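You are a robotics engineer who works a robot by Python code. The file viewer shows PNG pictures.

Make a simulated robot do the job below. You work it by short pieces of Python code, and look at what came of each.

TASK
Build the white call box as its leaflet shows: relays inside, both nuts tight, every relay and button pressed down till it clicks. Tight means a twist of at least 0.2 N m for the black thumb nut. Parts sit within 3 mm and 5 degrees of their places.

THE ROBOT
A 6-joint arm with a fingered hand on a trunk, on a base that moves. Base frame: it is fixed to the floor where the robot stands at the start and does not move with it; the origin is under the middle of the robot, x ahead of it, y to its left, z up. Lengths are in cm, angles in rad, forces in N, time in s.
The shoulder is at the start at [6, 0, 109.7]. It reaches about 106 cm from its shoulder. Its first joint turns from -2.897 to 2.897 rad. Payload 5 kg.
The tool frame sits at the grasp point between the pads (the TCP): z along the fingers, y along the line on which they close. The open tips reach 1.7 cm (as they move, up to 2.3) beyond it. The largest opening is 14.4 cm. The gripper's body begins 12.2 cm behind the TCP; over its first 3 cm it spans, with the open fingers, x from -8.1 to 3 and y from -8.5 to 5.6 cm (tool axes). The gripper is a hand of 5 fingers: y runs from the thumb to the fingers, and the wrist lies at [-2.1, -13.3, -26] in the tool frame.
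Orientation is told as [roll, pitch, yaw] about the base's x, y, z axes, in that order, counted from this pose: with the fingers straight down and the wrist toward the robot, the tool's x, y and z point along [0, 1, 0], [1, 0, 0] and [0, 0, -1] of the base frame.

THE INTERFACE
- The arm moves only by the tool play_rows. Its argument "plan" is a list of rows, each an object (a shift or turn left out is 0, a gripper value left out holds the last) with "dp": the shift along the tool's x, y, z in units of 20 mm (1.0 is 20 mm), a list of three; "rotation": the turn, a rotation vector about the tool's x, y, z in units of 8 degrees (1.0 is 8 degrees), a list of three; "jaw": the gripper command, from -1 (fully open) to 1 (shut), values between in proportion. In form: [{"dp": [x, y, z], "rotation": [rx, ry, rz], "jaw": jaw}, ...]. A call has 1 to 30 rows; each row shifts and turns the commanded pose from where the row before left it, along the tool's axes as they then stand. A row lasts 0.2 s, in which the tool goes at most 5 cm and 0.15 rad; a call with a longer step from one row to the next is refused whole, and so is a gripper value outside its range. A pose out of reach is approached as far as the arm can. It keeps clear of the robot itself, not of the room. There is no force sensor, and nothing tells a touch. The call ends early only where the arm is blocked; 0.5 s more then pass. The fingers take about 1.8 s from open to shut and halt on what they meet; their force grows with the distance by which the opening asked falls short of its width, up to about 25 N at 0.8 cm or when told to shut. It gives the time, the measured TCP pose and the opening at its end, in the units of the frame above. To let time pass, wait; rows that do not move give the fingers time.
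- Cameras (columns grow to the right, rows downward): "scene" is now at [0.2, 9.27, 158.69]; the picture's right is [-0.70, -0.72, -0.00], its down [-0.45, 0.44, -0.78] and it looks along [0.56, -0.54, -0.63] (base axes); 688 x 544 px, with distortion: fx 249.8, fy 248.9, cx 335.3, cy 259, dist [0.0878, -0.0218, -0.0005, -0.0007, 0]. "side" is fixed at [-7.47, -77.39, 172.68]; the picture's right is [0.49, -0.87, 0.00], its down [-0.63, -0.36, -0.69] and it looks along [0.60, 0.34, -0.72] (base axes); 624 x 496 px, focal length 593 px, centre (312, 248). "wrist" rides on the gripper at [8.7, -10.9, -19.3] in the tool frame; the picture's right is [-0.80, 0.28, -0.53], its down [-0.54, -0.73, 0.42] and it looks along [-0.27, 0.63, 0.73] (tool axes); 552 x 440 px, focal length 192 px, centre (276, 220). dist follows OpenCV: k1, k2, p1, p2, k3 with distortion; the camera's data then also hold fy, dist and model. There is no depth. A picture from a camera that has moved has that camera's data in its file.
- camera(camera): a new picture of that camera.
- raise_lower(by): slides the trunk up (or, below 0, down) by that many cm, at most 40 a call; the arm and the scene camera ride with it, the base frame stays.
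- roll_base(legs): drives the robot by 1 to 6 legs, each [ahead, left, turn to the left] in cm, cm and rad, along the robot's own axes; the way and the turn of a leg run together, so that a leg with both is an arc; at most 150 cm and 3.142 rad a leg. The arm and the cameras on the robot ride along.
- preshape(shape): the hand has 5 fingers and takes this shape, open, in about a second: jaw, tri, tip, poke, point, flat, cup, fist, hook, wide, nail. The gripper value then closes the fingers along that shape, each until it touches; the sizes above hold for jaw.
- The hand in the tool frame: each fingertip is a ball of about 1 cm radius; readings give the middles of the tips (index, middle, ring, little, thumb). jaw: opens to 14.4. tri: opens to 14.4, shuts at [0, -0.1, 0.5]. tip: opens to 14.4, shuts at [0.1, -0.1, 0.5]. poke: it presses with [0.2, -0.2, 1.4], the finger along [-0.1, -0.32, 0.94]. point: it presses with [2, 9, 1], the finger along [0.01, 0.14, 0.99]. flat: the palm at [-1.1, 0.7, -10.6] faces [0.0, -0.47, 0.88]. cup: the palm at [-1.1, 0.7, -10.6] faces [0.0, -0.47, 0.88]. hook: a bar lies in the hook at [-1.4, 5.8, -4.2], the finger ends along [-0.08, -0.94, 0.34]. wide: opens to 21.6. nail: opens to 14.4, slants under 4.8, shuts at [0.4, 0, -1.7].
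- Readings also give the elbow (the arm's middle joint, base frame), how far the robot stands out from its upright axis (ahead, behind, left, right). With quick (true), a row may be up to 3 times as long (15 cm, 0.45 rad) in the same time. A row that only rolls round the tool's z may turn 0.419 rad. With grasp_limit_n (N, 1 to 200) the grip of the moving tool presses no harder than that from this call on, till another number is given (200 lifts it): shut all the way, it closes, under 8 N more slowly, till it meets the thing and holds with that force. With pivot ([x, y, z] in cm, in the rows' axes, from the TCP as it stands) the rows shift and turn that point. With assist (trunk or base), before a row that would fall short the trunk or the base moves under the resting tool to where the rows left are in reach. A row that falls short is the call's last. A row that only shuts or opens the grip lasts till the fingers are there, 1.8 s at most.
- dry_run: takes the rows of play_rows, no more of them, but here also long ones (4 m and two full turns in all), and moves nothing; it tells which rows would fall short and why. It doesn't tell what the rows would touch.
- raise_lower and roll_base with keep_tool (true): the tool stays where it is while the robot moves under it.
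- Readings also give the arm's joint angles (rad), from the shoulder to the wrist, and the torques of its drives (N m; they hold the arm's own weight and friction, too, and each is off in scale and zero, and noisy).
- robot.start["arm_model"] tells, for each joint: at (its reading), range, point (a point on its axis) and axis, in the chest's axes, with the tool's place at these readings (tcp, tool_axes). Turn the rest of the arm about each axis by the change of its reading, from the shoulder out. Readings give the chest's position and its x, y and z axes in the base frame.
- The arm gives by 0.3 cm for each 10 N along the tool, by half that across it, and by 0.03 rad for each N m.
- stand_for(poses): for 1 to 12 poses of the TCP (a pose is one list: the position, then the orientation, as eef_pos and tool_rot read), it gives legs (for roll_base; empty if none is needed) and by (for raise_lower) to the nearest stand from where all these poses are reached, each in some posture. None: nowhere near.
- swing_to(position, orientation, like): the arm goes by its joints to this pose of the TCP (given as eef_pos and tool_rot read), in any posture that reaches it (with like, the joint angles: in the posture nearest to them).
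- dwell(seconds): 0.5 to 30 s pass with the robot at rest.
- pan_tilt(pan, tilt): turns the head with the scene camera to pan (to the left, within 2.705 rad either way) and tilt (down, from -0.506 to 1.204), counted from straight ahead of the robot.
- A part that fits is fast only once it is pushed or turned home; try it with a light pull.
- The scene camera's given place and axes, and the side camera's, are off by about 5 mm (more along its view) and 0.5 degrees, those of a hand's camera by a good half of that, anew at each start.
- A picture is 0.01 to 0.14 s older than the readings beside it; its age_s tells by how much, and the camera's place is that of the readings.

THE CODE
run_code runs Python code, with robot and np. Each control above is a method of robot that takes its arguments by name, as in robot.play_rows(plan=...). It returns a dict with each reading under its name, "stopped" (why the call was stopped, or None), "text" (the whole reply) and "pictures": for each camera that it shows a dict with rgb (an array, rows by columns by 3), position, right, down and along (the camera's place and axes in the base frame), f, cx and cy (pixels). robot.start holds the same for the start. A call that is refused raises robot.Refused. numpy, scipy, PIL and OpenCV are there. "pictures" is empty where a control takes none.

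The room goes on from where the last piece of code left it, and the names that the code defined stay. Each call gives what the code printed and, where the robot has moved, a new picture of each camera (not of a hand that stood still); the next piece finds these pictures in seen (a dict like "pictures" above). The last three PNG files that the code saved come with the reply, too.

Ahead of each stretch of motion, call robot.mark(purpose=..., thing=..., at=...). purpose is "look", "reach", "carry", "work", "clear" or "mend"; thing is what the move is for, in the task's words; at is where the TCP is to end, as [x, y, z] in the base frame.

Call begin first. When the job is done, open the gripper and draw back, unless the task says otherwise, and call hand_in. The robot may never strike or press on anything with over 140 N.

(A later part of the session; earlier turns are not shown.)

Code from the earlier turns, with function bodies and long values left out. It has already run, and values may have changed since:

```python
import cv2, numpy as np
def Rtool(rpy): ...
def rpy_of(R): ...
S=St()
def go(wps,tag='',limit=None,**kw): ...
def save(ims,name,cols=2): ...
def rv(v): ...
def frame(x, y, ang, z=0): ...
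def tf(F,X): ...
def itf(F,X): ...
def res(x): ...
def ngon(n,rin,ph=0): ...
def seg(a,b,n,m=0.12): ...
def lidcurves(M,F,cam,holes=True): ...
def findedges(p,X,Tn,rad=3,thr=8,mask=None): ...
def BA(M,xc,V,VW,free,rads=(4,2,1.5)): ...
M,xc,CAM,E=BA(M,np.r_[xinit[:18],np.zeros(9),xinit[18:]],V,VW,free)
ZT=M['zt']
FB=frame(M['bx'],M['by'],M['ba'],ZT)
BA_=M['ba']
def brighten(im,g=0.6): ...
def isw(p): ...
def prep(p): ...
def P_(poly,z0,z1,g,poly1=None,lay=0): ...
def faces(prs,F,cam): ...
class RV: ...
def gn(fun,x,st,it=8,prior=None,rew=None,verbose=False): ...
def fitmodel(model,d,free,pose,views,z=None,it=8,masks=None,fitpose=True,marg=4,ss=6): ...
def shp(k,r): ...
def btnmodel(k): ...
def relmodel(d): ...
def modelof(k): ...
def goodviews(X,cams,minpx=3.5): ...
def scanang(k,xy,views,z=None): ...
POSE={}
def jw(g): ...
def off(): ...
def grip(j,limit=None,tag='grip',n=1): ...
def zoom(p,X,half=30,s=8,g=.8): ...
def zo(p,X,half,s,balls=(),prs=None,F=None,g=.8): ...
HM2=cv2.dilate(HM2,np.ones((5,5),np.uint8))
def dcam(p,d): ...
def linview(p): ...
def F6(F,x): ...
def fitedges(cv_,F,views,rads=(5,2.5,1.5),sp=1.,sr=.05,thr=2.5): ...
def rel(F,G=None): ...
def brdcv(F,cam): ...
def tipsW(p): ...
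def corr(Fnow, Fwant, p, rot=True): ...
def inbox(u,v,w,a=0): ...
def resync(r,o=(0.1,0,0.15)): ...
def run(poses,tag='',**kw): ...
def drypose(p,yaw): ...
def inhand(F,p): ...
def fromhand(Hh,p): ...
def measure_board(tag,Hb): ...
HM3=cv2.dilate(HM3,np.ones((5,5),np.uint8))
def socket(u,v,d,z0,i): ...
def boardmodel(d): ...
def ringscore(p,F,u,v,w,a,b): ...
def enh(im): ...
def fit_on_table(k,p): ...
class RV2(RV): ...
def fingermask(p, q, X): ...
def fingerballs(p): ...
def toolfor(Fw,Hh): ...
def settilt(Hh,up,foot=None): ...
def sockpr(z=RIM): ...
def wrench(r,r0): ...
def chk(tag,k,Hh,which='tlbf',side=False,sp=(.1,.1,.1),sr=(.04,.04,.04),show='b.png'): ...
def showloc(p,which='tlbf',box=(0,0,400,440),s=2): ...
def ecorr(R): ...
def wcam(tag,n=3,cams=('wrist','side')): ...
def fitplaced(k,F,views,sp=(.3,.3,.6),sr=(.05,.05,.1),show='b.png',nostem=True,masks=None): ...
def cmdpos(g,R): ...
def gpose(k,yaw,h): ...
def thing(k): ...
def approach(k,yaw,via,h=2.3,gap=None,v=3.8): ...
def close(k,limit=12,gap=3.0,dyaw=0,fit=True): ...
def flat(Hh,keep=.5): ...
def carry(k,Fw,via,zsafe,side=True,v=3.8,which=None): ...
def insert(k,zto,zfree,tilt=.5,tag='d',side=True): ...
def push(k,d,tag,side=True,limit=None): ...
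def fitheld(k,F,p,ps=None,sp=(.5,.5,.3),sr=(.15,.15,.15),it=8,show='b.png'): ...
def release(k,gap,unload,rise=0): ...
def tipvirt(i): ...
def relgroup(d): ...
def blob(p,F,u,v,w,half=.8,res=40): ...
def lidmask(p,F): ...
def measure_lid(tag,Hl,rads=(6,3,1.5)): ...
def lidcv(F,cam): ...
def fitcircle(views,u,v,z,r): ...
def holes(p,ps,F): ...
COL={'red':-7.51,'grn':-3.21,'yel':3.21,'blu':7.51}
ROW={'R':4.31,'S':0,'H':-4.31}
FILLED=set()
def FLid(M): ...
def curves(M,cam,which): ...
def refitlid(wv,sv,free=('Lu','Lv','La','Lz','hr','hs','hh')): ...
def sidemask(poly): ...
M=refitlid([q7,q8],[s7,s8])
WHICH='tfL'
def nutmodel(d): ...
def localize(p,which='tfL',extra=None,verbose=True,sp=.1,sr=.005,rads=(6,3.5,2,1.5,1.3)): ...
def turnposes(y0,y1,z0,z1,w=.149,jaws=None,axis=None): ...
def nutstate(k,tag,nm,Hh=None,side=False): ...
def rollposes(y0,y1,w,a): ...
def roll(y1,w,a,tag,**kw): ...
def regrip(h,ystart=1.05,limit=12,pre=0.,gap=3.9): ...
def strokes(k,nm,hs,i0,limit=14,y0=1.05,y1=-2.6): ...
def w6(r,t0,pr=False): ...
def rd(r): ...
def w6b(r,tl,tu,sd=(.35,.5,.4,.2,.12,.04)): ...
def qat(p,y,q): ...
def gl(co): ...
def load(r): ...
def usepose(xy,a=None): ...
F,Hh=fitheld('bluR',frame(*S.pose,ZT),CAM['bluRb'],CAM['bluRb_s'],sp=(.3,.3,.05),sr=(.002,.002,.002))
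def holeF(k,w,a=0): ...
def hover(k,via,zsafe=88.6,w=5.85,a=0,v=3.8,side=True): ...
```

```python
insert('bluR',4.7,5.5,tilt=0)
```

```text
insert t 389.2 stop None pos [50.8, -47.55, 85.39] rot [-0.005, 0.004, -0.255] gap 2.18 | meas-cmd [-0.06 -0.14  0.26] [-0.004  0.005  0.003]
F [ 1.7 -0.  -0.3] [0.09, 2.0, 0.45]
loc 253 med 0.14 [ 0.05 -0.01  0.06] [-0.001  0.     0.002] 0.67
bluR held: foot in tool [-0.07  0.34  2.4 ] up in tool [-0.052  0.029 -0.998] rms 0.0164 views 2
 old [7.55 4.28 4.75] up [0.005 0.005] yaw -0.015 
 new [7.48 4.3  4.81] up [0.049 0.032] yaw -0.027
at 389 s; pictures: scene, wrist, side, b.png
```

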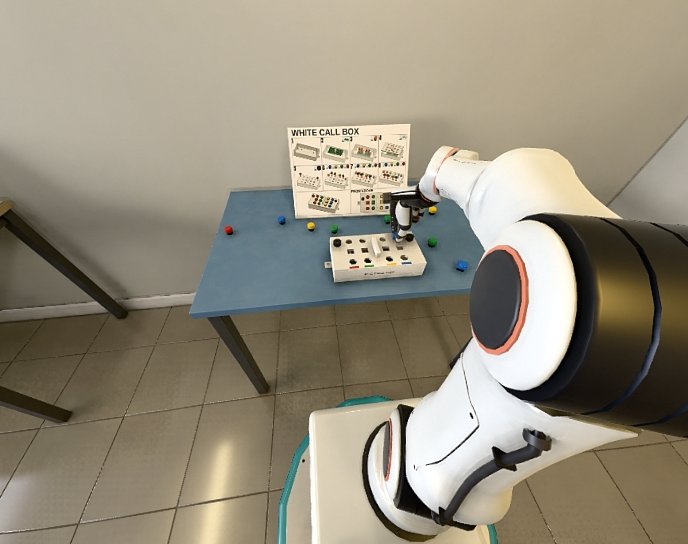

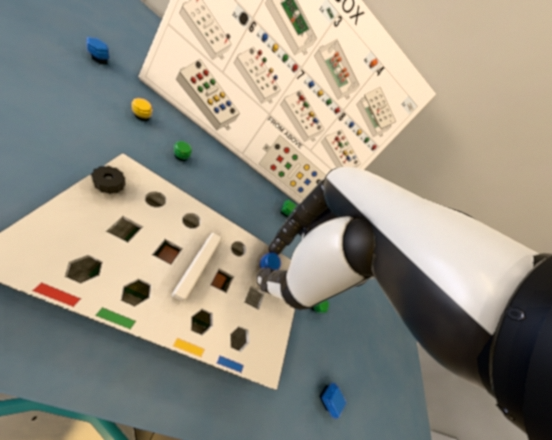

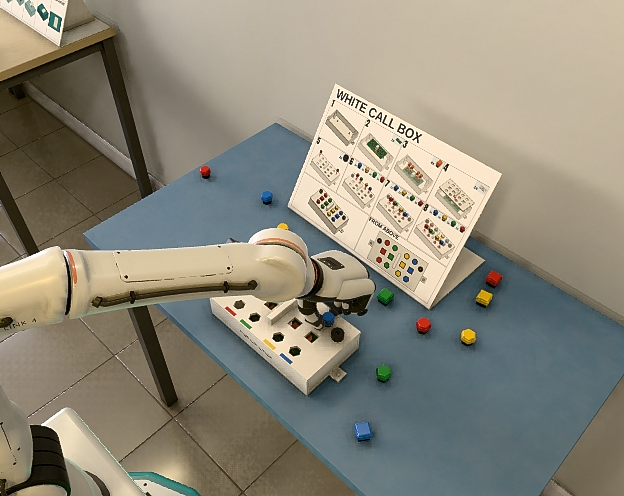

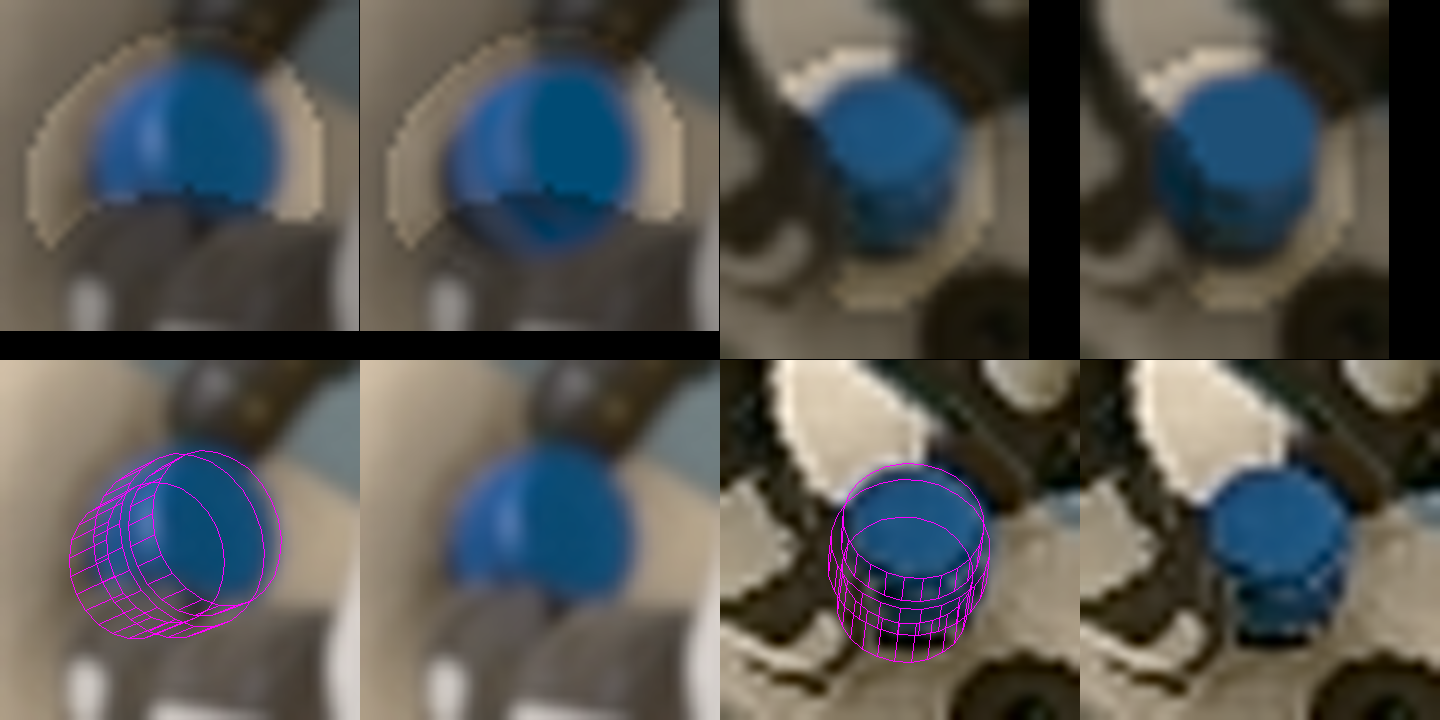

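```python
robot.mark(purpose='clear',thing=thing('bluR'),at=list(map(float,S.p)))
r=run([(S.p,S.R,jw(3.4))],'open');print(r['fingertips'][0],r['fingertips'][4])
def seat(k,tag,w0=4.4,mask=None,side=True,sp=(.05,.05,.5),sr=(.01,.01,.05),a=0,show='b.png'):
    p=wcam(tag);p['mask']=HM3 if mask is None else mask;p=localize(p,WHICH);CAM[tag]=p
    F0=holeF(k,w0,a);mo_,d_=modelof(k);pr=mo_(d_)[1:];X=tf(F0,[0,0,1.6])[0];out=[];ims=[]
    for q in [p]+([CAM[tag+'_s']] if side else []):
        rr=RV2(q,pr,F0,marg=5 if isw(q) else 3,mask=fingermask(p,q,X))
        zb=None
        if rr.ok:
            zb=w0
            for it in range(2):
                rr.setbg(pr,holeF(k,zb,a),3);zs=zb+np.arange(-.5,.51,.04)/(1+it);cs=[(rr.res(pr,holeF(k,z_,a))**2).sum() for z_ in zs];zb=float(zs[np.argmin(cs)])
        out.append(None if zb is None else round(zb,2))
        ims.append(np.hstack([zo(q,X,20 if isw(q) else 15,9 if isw(q) else 12,(),pr,holeF(k,zb or w0,a)),zoom(q,X,20 if isw(q) else 15,9 if isw(q) else 12)]))
    print(k,'foot w',out)
    if show: save(ims,show)
    return p,out
p,o=seat('bluR','bluRe')
```

```text
open t 390.7 stop None pos [50.76, -47.54, 85.44] rot [-0.004, 0.004, -0.258] gap 3.43 | meas-cmd [-0.1  -0.13  0.31] [-0.003  0.005 -0.   ]
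[-0.05, 2.68, 0.56] [0.04, -2.82, 0.41]
loc 263 med 0.16 [ 0.04 -0.01  0.06] [-0.     0.     0.002] 0.68
bluR foot w [4.23, 4.25]
at 391 s; pictures: scene, wrist, side, b.png
```

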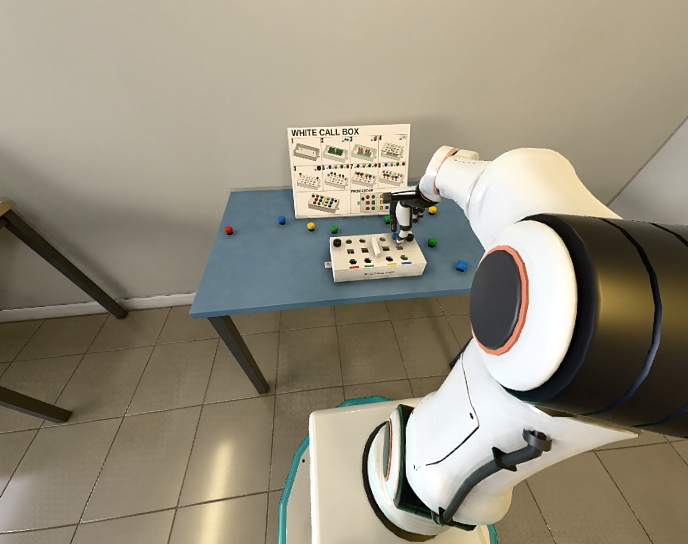

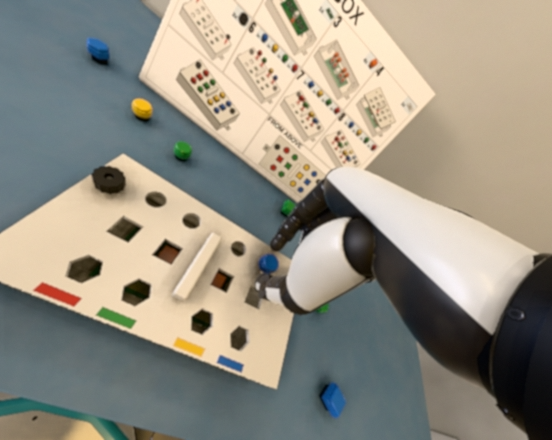

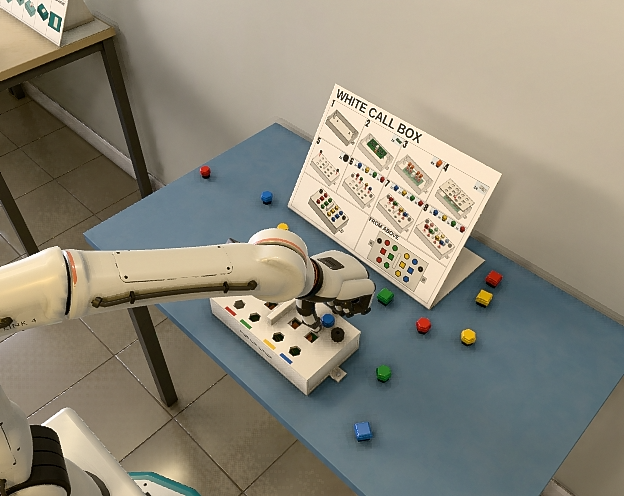

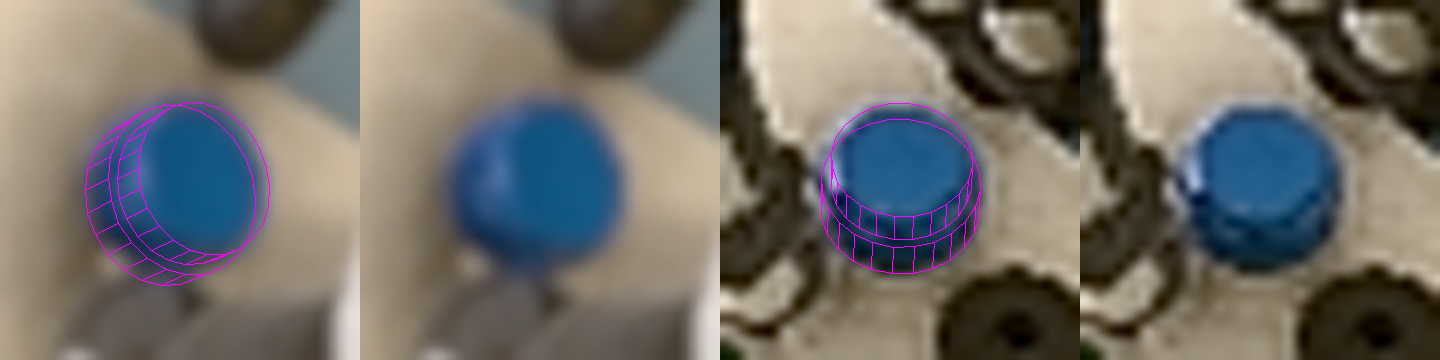

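```python
def thumbto(k,p,wtop):
    # commanded TCP that puts the thumb just on the top of button k
    t,R=p['tcp'];th=tipvirt(4);c_=holeF(k,wtop)[1]
    d_=c_-(t+R@np.r_[th[:2],th[2]+1.43]);return S.p+d_
def presspath(k,p,wtop,over):
    pc=thumbto(k,p,wtop);z_=pc[2];a_=S.p.copy();f_=lambda s,z:np.r_[a_[:2]+(pc[:2]-a_[:2])*s,z]
    return pc,[f_(0,a_[2]+.7),f_(.05,z_+.35),f_(.45,z_+.7),f_(.9,z_+.7),f_(1,z_+.4),f_(1,z_)]+[f_(1,z_-x) for x in np.linspace(0,over,int(np.ceil(over/.35))+1)[1:]]
pc,path=presspath('bluR',p,4.24+2.27,.6);print(S.p,pc)
robot.mark(purpose='work',thing=thing('bluR'),at=list(map(float,path[-1])));S.r0=S.r
r=run([(x,S.R,None) for x in path],'press');print(wrench(r,S.r0),r['fingertips'][4])
p,o=seat('bluR','bluRf',4.2)
```

```text
[ 50.86  -47.407  85.126] [ 53.606 -48.281  86.213]
press t 392.7 stop None pos [53.64, -48.39, 86.39] rot [-0.004, 0.006, -0.258] gap 3.43 | meas-cmd [ 0.03 -0.11  0.78] [-0.002  0.007 -0.   ]
[-0.4  0.7  7.1] [0.04, -2.82, 0.41]
loc 260 med 0.12 [-0.01 -0.04  0.02] [ 0.001 -0.     0.001] 0.66
bluR foot w [3.85, 4.09]
at 393 s; pictures: scene, wrist, side, b.png
```

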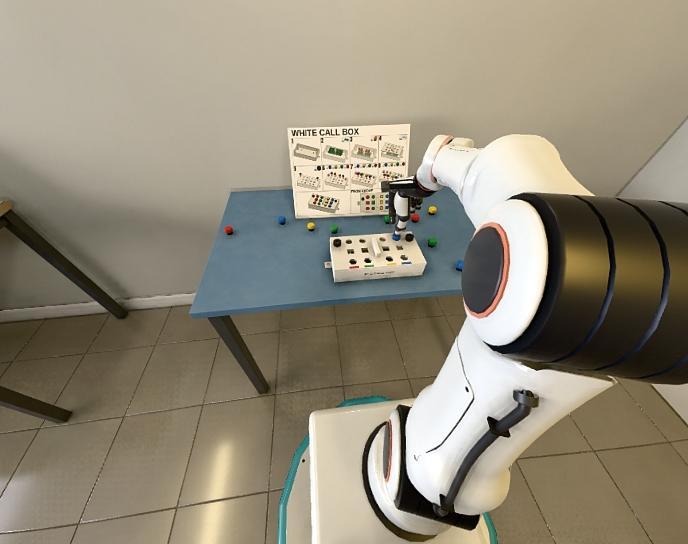

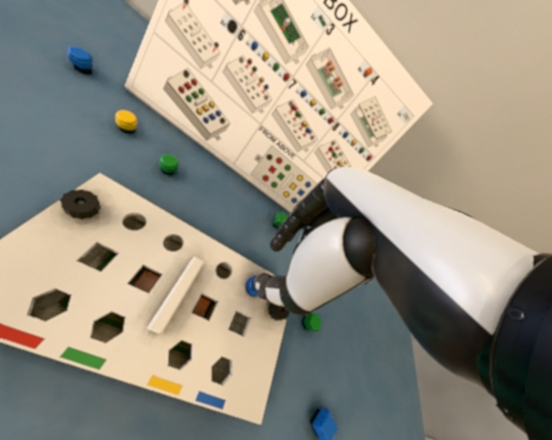

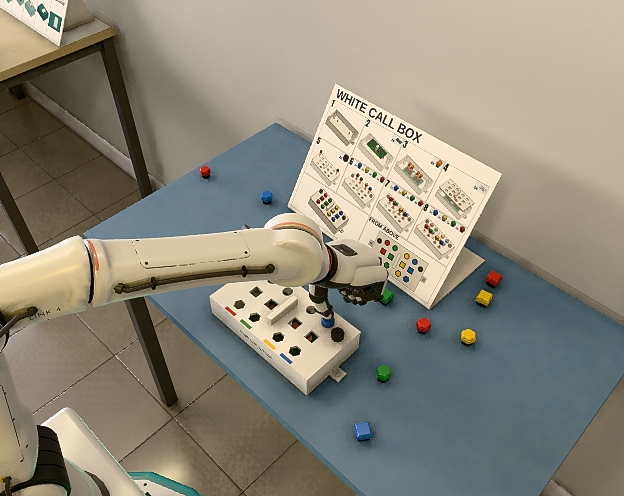

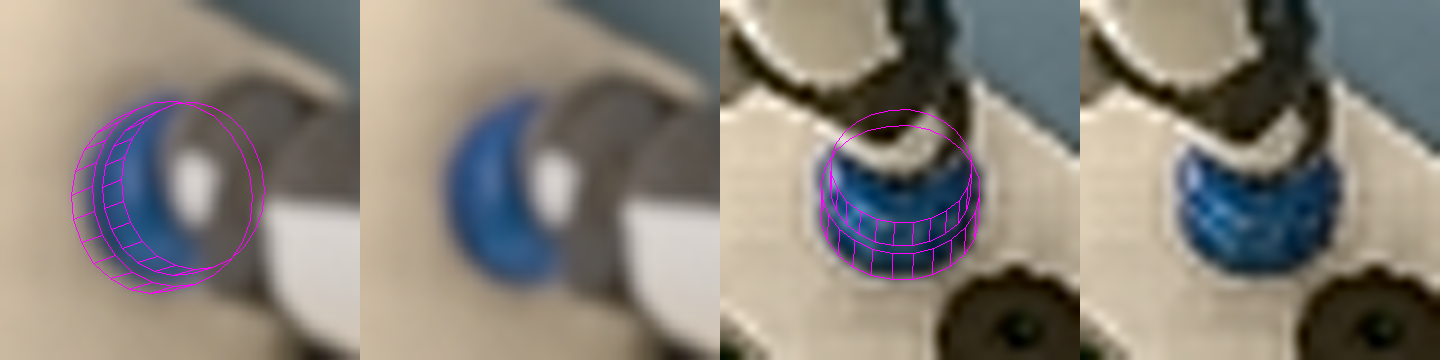

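```python
for i in range(2):
    r=run([(S.p-[0,0,.35],S.R,None),(S.p-[0,0,.7],S.R,None)],'press');print(wrench(r,S.r0),r['fingertips'][4]);print([l for l in r['text'].split('\n')][:2])
    p,o=seat('bluR','bluRg%d'%i,4.1);print('tcp z %.2f'%p['tcp'][0][2])
print('before: %.2f'%CAM['bluRf']['tcp'][0][2])
```

```text
press t 393.6 stop None pos [53.65, -48.4, 86.34] rot [-0.002, 0.013, -0.26] gap 3.48 | meas-cmd [ 0.04 -0.12  1.43] [ 0.001  0.013 -0.002]
[-1.6  2.5 16.8] [0.04, -2.82, 0.41]
['t: 393.6', 'eef_pos: [53.65, -48.4, 86.34]']
loc 259 med 0.11 [ 0.12  0.02 -0.01] [ 0.001 -0.001  0.002] 0.66
bluR foot w [3.89, 4.05]
tcp z 86.42
press t 394.4 stop None pos [53.67, -48.4, 86.37] rot [-0.002, 0.017, -0.262] gap 3.36 | meas-cmd [ 0.06 -0.12  2.16] [ 0.002  0.017 -0.004]
[-4.   4.2 29.9] [0.04, -2.82, 0.41]
['t: 394.4', 'eef_pos: [53.67, -48.4, 86.37]']
loc 260 med 0.12 [ 0.06  0.07 -0.03] [ 0.003 -0.002  0.003] 0.66
bluR foot w [3.87, 4.05]
tcp z 86.44
before: 86.45
at 394 s; pictures: scene, wrist, side, b.png
```

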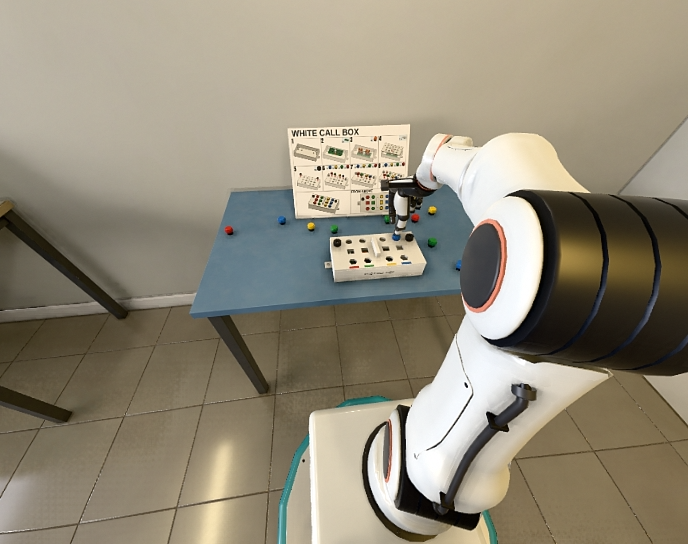

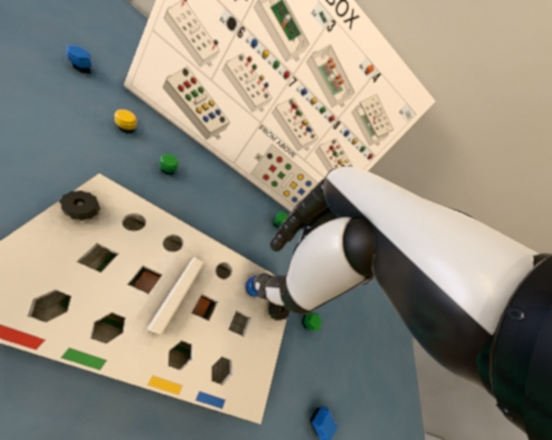

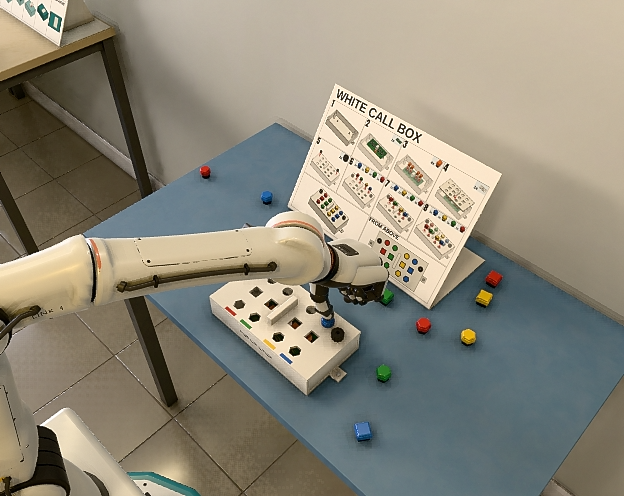

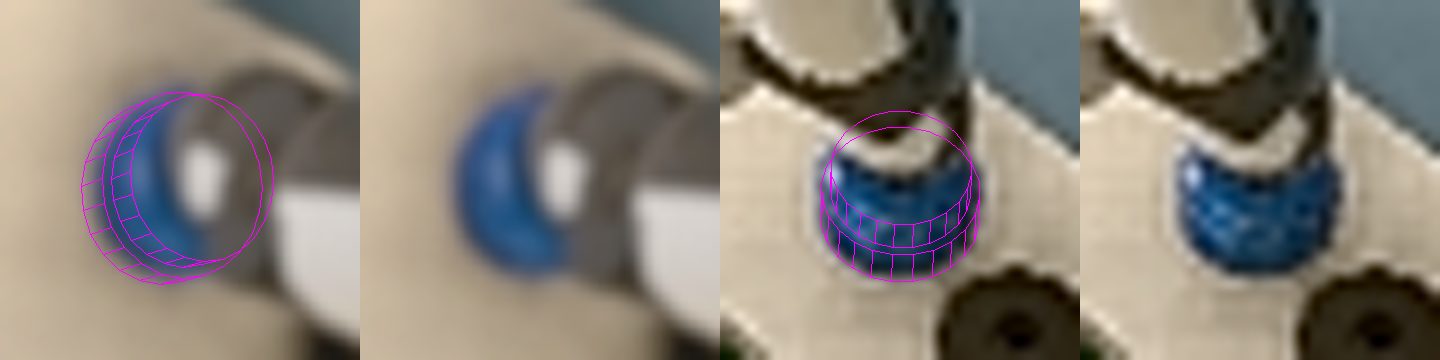

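```python
FILLED.add('bluR')
def appr(k,yaw,via,h=2.45,gap=4.2,v=3.8):
    g,Rg=gpose(k,yaw,h);c_=cmdpos(g,Rg)-[0,0,.22];robot.mark(purpose='reach',thing=thing(k),at=list(map(float,g)))
    S.bad=False;go(list(via)+[(c_+[0,0,4.5],Rg),(c_,Rg)],v=v,w=.145,tag='to '+k,blend=3,jaw=jw(gap))
    p=wcam(k+'a');p['mask']=HM3;p=localize(p,WHICH);CAM[k+'a']=p
    mo_,d_=modelof(k);q=dict(p);q['mask']=fingermask(p,p,g+[0,0,-.7])
    pose,e,sd,rms,im=fitmodel(mo_,d_,[],POSE[k],[q],marg=3);t,R=p['tcp']
    print(k,'pose',pose,'was',POSE[k],'in tool',(R.T@(np.r_[pose[:2],ZT]-t)).round(2),'tool yaw %.3f'%rpy_of(R)[2])
    F0=frame(*POSE[k],ZT)
    save([zo(p,t,30,12,(),mo_(d_),F0),zo(CAM[k+'a_s'],F0[1]+[0,0,1],24,15,(),mo_(d_),F0)],'a.png')
    S.part=k;S.fit=pose;S.pose=np.array(POSE[k],float);S.h=h;S.pa=p
    usepose(.65*np.array(POSE[k][:2])+.35*pose[:2])
def sidecheck(keys,tag,w0=4.15):
    q=CAM[tag+'_s'];out={};ims=[]
    for k in keys:
        mo_,d_=modelof(k);pr=mo_(d_)[1:];F0=holeF(k,w0);rr=RV2(q,pr,F0,marg=3);zb=w0
        for it in range(2):
            rr.setbg(pr,holeF(k,zb),3);zs=zb+np.arange(-.5,.51,.02)/(1+it);cs=[(rr.res(pr,holeF(k,z_))**2).sum() for z_ in zs];zb=float(zs[np.argmin(cs)])
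        out[k]=round(zb,2);X=tf(F0,[0,0,1.6])[0];ims.append(zo(q,X,15,12,(),pr,holeF(k,zb)))
    print('side foot w',out);save(ims,'c.png')
appr('yelR',BA_,[(np.r_[S.p[:2],88.6],None),(np.array([66,-32,88.6]),None)])
sidecheck(['bluR'],'yelRa')
```

```text
to yelR t 398.0 stop None pos [70.93, -25.29, 80.72] rot [-0.002, 0.0, -0.258] gap 4.02 | meas-cmd [-0.12 -0.03  0.29] [-0.002  0.001 -0.   ]
loc 77 med 0.06 [ 0.15 -0.03  0.14] [0.003 0.004 0.001] 0.63
yelR pose [ 71.358 -25.569  -0.03 ] was [ 71.364 -25.444  -0.012] in tool [-0.34  0.36  2.65] tool yaw -0.258
in tool [-0.26  0.35  2.65]
side foot w {'bluR': 4.12}
at 398 s; pictures: scene, wrist, side, a.png, c.png
```

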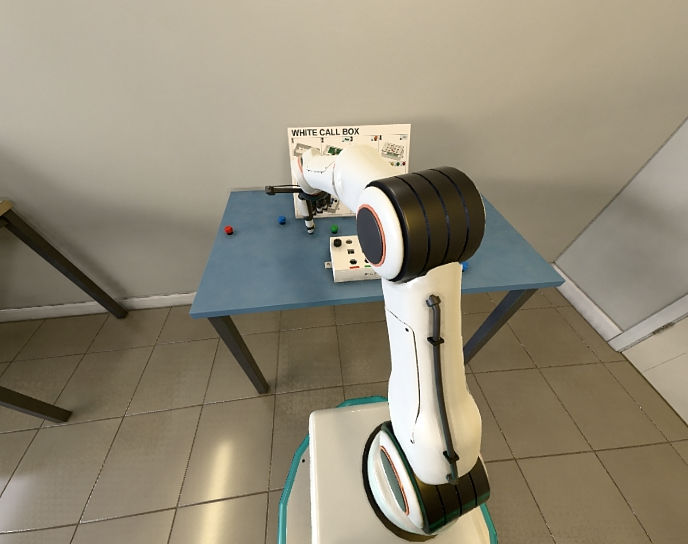

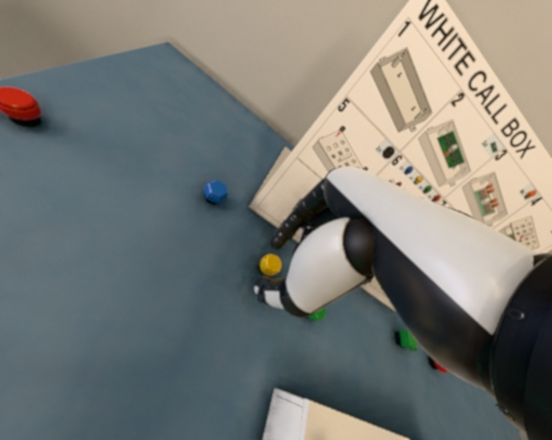

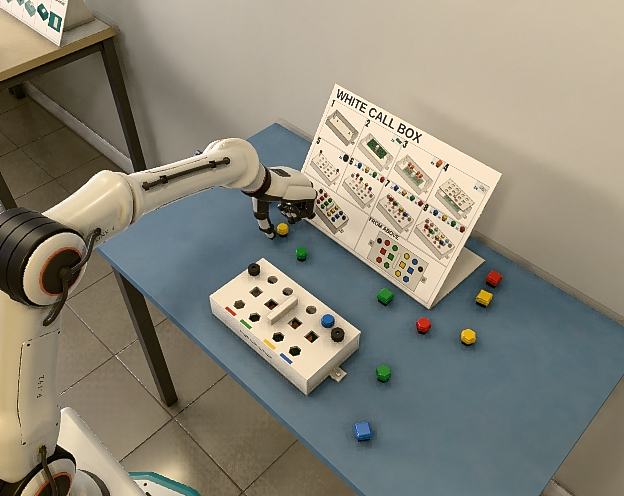

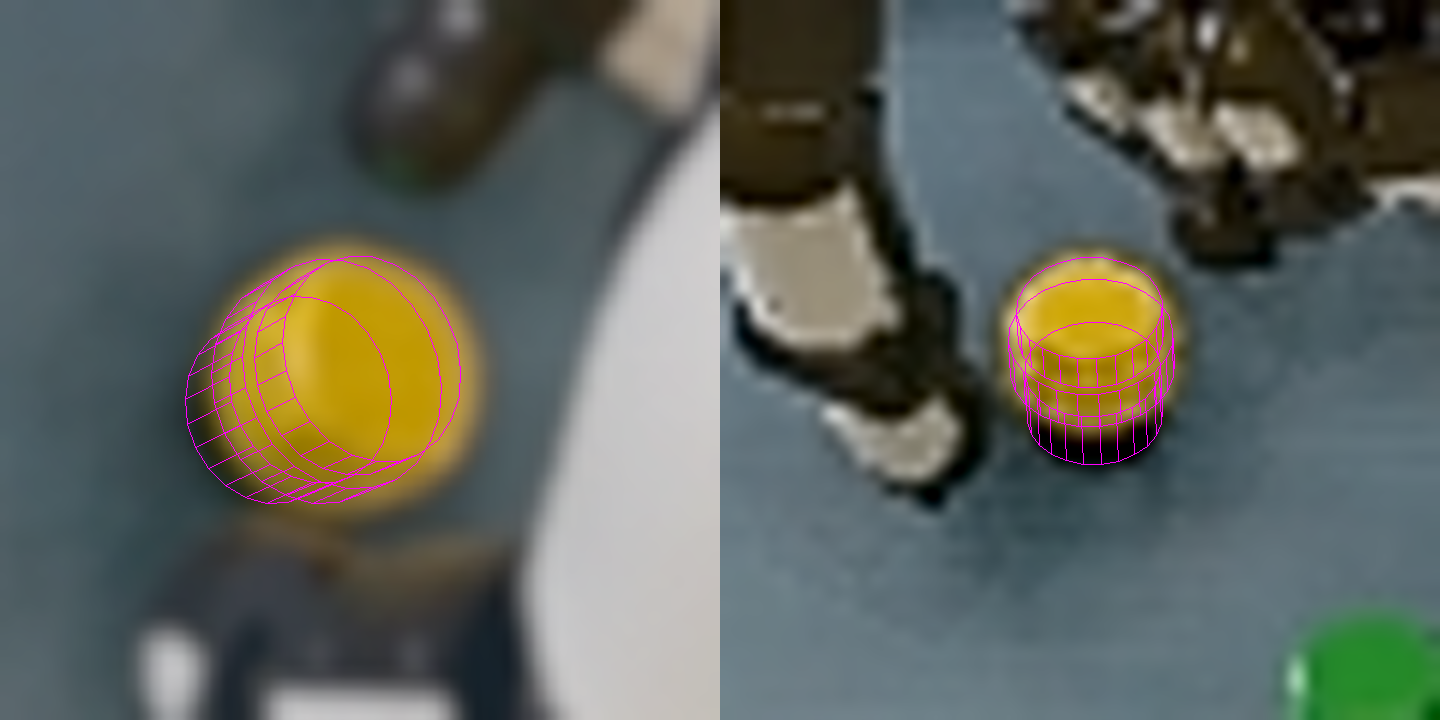

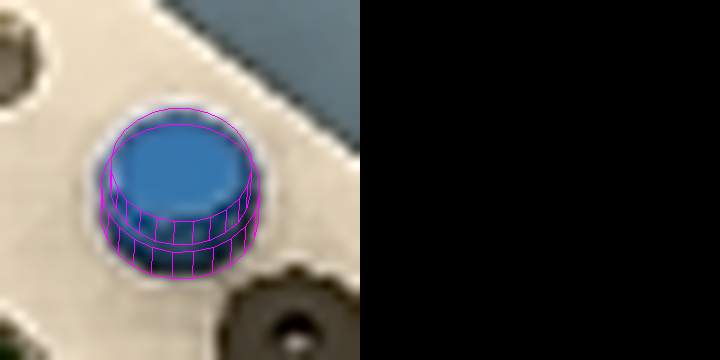

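```python
def grab(k,limit=12,gap=3.4,dyaw=0,ang=None):
    p=S.pa;t,R=p['tcp'];d_=R@(S.L-np.r_[-.08,.32,S.h]);Rn=rv([0,0,dyaw])@S.R
    run([(S.p+d_,Rn,jw(gap)),(S.p+d_,Rn,1)],'close',grasp_limit_n=limit);print(S.r['fingertips'][0],S.r['fingertips'][4])
    p=wcam(k+'b');p['mask']=HM2;p=localize(p,WHICH);CAM[k+'b']=p;t,R=p['tcp']
    a_=rpy_of(R)[2] if ang is None else ang
    F,Hh=fitheld(k,frame(S.pose[0],S.pose[1],a_,ZT),p,None,sp=(.2,.2,.05),sr=(.003,.003,.003 if k[-1]=='R' else .08))
    f=np.array(S.r['fingertips']);ym=(f[0,1]+f[4,1])/2+.39+.05
    S.H=(Hh[0],np.array([Hh[1][0]+.03,.5*(Hh[1][1]+ym),Hh[1][2]]));print(' H',S.H[1].round(2),'yaw in hand %.3f'%(np.arctan2(F[0][1,0],F[0][0,0])-rpy_of(R)[2]))
    return F
F=grab('yelR')
if abs(S.H[1][0]+.08)<.2 and 1.8<S.r['finger_gap']<2.6:
    hover('yelR',[(np.array([69,-27,88.4]),None)])
```

```text
close t 399.9 stop None pos [71.08, -25.46, 80.54] rot [-0.002, 0.0, -0.258] gap 2.27 | meas-cmd [ 0.05 -0.02  0.32] [-0.002  0.001 -0.   ]
[0.14, 1.71, 0.46] [0.04, -2.36, 0.48]
loc 83 med 0.05 [0.01 0.02 0.19] [0.003 0.004 0.001] 0.64
yelR held: foot in tool [-0.1   0.37  2.42] up in tool [ 0.001 -0.005 -1.   ] rms 0.0203 views 1
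 H [-0.07  0.24  2.42] yaw in hand -1.571
carry t 402.9 stop None pos [52.18, -43.49, 86.67] rot [-0.004, 0.005, -0.261] gap 2.06 | meas-cmd [ 0.07 -0.16  0.4 ] [-0.004  0.002 -0.004]
[0.14, 1.71, 0.46] [0.19, -2.25, 0.37]
loc 247 med 0.12 [ 0.11 -0.02  0.01] [ 0.001 -0.001  0.002] 0.68
yelR held: foot in tool [0.03 0.25 2.34] up in tool [-0.002 -0.003 -1.   ] rms 0.0200 views 2
 old [3.28 4.42 6.  ] up [-0.003 -0.002] yaw 0.001 
 new [3.18 4.43 6.08] up [0. 0.] yaw -0.036
 error (u,v) [-0.13  0.07]
at 403 s; pictures: scene, wrist, side, b.png
```

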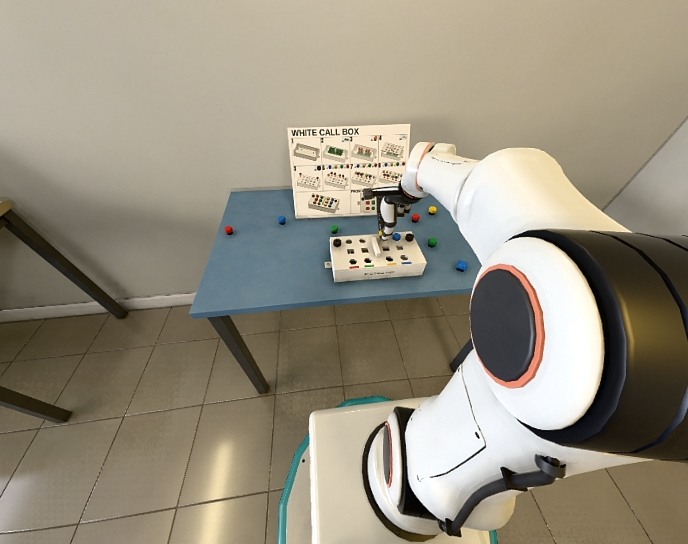

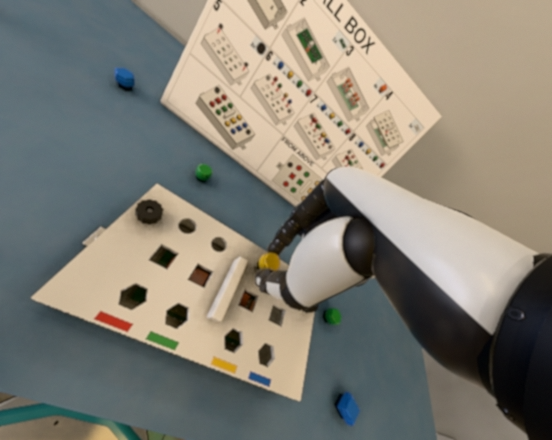

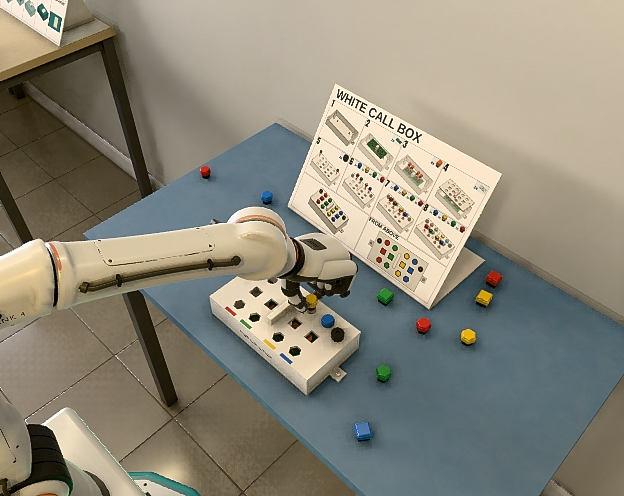

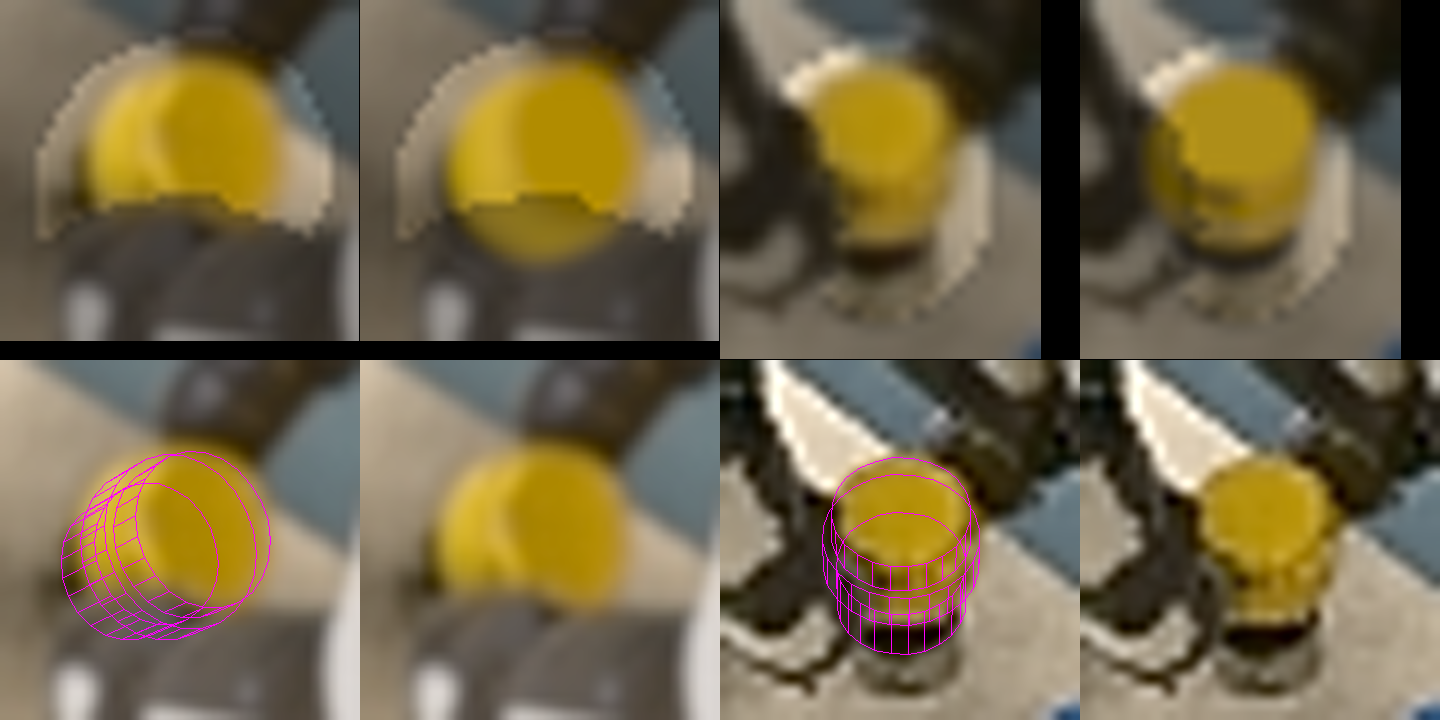

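```python
def putin(k,zto=4.7):
    insert(k,zto,5.55,tilt=0);Fz=wrench(S.r,S.r0)[2];w_=itf(FB,S.F[1])[0][2];up=S.F[0][:,2]
    ok=Fz<3.0 and w_<5.0 and np.hypot(*up[:2])<.12 and not S.bad;print('inserted' if ok else 'CHECK',Fz,w_.round(2));return ok
def letpress(k,over=1.7,gap=3.4):
    robot.mark(purpose='clear',thing=thing(k),at=list(map(float,S.p)))
    r=run([(S.p,S.R,jw(gap))],'open');p,o=seat(k,k+'e',4.3,show='c.png')
    if min(x for x in o if x is not None)>4.5: print('STANDS HIGH');return False
    pc,path=presspath(k,p,4.24+2.27,over)
    robot.mark(purpose='work',thing=thing(k),at=list(map(float,path[-1])));r0=S.r
    r=run([(x,S.R,None) for x in path],'press');print('press force',wrench(r,r0),r['fingertips'][4])
    FILLED.add(k);p,o=seat(k,k+'f',4.1,show='a.png');print('thumb tcp z %.2f (seated: 86.44)'%p['tcp'][0][2]);return True
if putin('yelR'): letpress('yelR')
```

```text
insert t 404.4 stop None pos [52.05, -43.5, 85.26] rot [-0.004, 0.003, -0.261] gap 2.14 | meas-cmd [ 0.04 -0.06  0.37] [-0.005 -0.    -0.004]
F [1.4 0.3 1.8] [0.09, 1.83, 0.6]
loc 245 med 0.14 [ 0.06 -0.06  0.08] [ 0.002 -0.     0.002] 0.69
yelR held: foot in tool [0.09 0.26 2.23] up in tool [-0.022 -0.005 -1.   ] rms 0.0183 views 2
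 old [3.32 4.32 4.71] up [ 0. -0.] yaw -0.037 
 new [3.26 4.32 4.82] up [ 0.02  -0.003] yaw -0.035
inserted 1.8 4.82
open t 406.6 stop None pos [52.06, -43.47, 85.12] rot [-0.004, 0.005, -0.261] gap 3.55 | meas-cmd [ 0.05 -0.03  0.23] [-0.004  0.002 -0.004]
loc 251 med 0.14 [0.24 0.02 0.05] [ 0.    -0.001  0.003] 0.69
yelR foot w [4.49, 4.27]
press t 409.0 stop None pos [54.57, -44.14, 86.32] rot [-0.002, 0.012, -0.26] gap 3.49 | meas-cmd [-0.05 -0.06  1.8 ] [-0.001  0.008 -0.003]
press force [-5.1  2.7 24.5] [-0.01, -2.8, 0.38]
loc 249 med 0.10 [ 0.07 -0.03  0.05] [0.002 0.    0.001] 0.65
yelR foot w [4.03, 4.09]
thumb tcp z 86.45 (seated: 86.44)
at 409 s; pictures: scene, wrist, side, b.png, c.png, a.png
```

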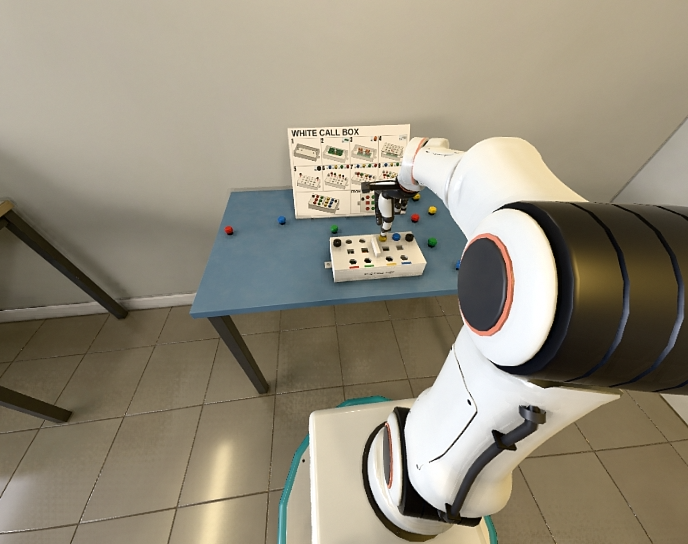

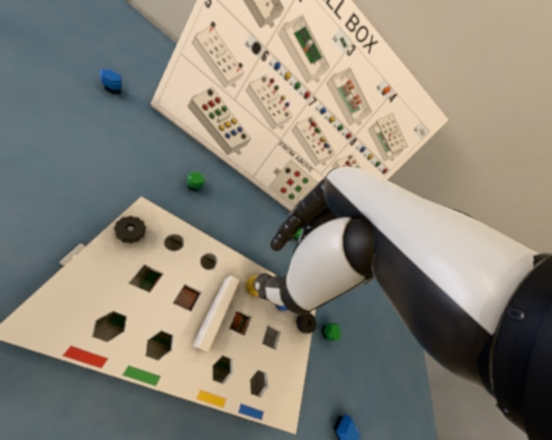

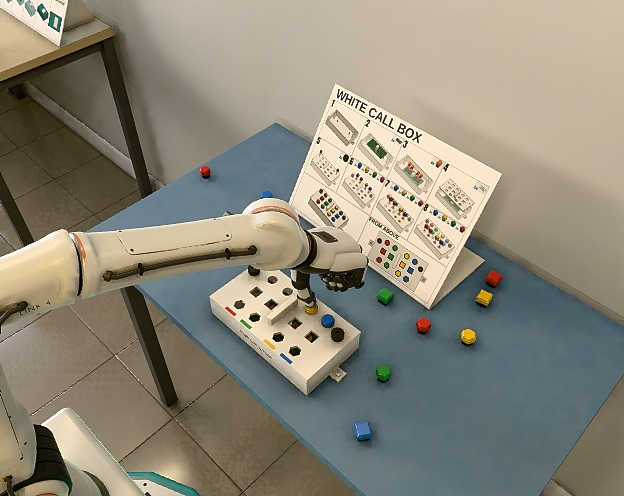

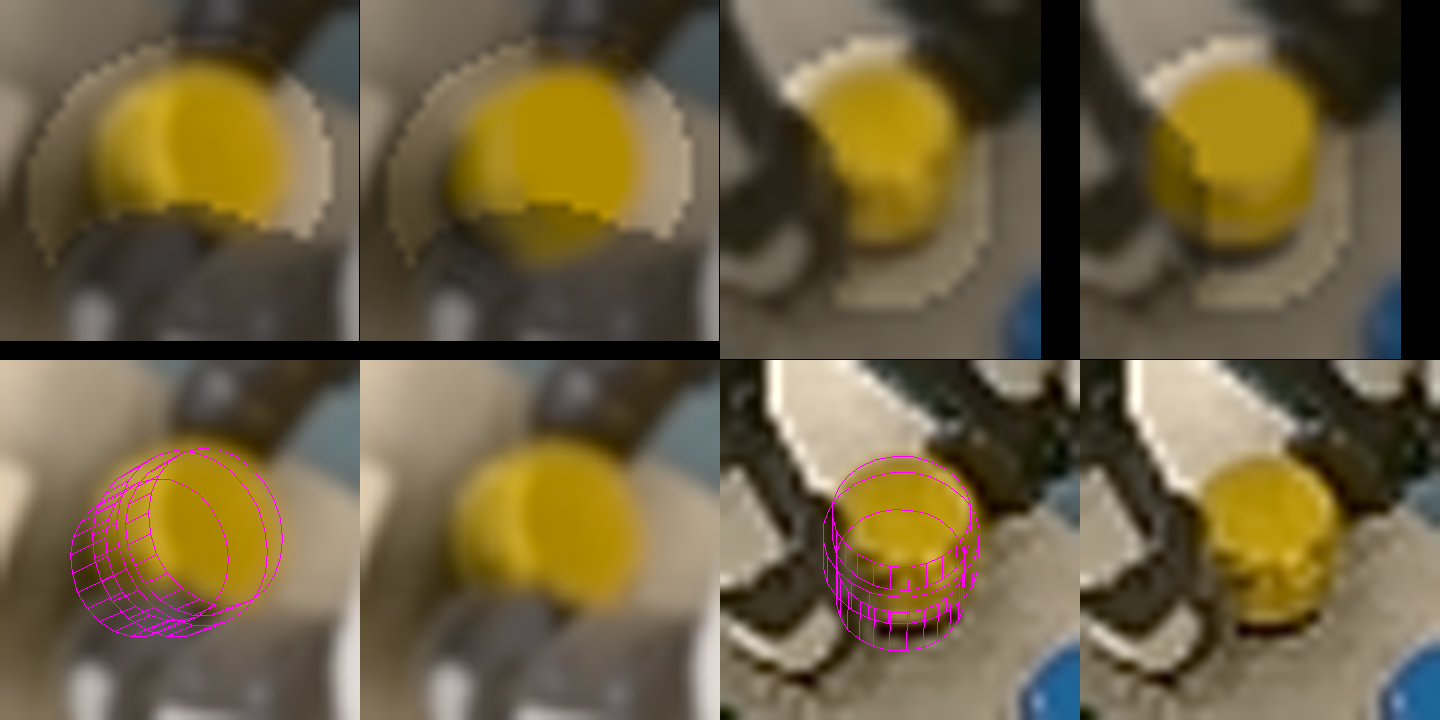

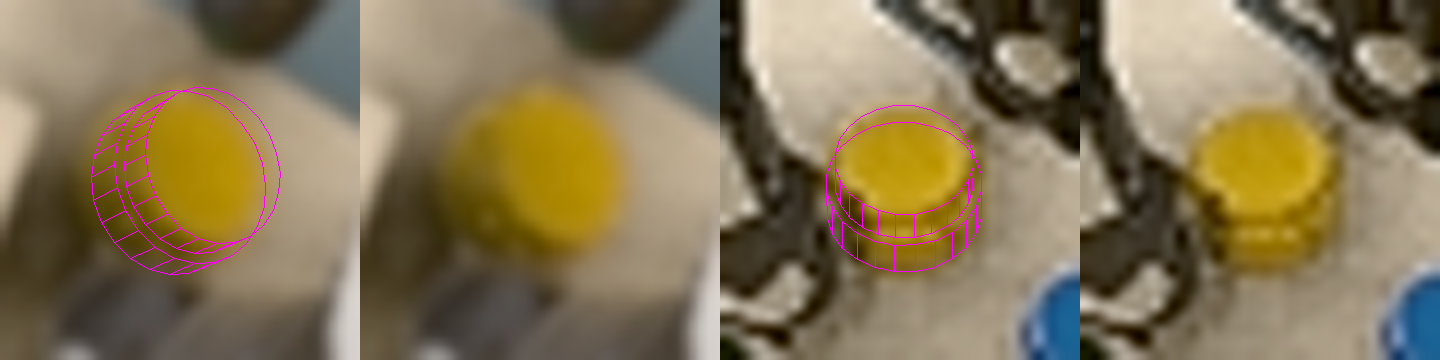

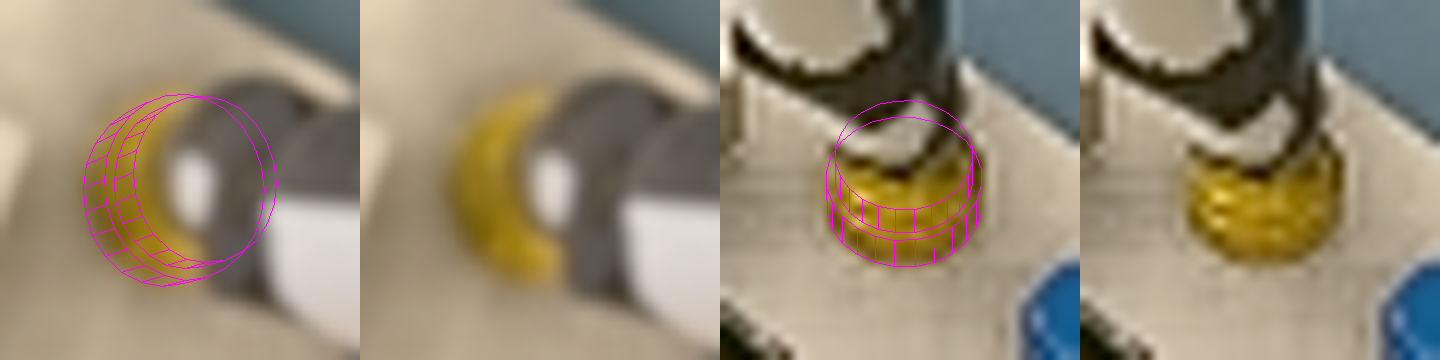

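```python
def okappr(): return (not S.bad) and abs(S.L[0]+.08)<.45 and abs(S.L[1]-.32)<.5 and np.linalg.norm(S.fit[:2]-np.array(POSE[S.part][:2]))<.35
def okgrab(): return (not S.bad) and abs(S.H[1][0]+.08)<.25 and 1.7<S.r['finger_gap']<2.7
appr('grnR',BA_,[(np.r_[S.p[:2],88.4],None),(np.array([63,-36,88.4]),None)])
sidecheck(['bluR','yelR'],'grnRa')
if okappr():
    F=grab('grnR')
    if okgrab(): hover('grnR',[(np.array([65,-33.3,88.2]),None)])
```

```text
to grnR t 411.5 stop None pos [66.82, -32.69, 80.76] rot [-0.004, 0.003, -0.258] gap 3.83 | meas-cmd [ 0.02 -0.08  0.33] [-0.003  0.004 -0.   ]
loc 116 med 0.10 [ 0.09  0.07 -0.07] [ 0.    -0.004  0.004] 0.63
grnR pose [ 67.042 -32.808  -0.211] was [ 67.116 -32.795   0.064] in tool [-0.2   0.16  2.48] tool yaw -0.255
in tool [-0.18  0.21  2.48]
side foot w {'bluR': 4.12, 'yelR': 4.09}
close t 413.2 stop None pos [66.72, -32.71, 80.59] rot [-0.004, 0.003, -0.258] gap 2.19 | meas-cmd [ 0.05 -0.03  0.2 ] [-0.003  0.004 -0.   ]
[0.09, 2.16, 0.64] [-0.06, -2.04, 0.37]
loc 117 med 0.10 [ 0.1  -0.03 -0.05] [ 0.002 -0.004  0.001] 0.63
grnR held: foot in tool [-0.13  0.45  2.4 ] up in tool [-0.002 -0.    -1.   ] rms 0.0122 views 1
 H [-0.1   0.47  2.4 ] yaw in hand -1.571
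carry t 415.4 stop None pos [53.42, -37.03, 86.6] rot [-0.004, 0.001, -0.258] gap 2.22 | meas-cmd [-0.09 -0.    0.35] [-0.001  0.001 -0.   ]
[0.02, 2.03, 0.48] [-0.06, -2.04, 0.37]
loc 238 med 0.14 [-0.04 -0.11 -0.14] [ 0.002 -0.001  0.003] 0.69
grnR held: foot in tool [-0.12  0.44  2.42] up in tool [-0.008  0.002 -1.   ] rms 0.0167 views 2
 old [-3.23  4.3   5.94] up [0.001 0.   ] yaw 0.002 
 new [-3.21  4.27  5.92] up [0.006 0.002] yaw -0.010
 error (u,v) [-0.1  -0.09]
at 415 s; pictures: scene, wrist, side, a.png, c.png, b.png
```

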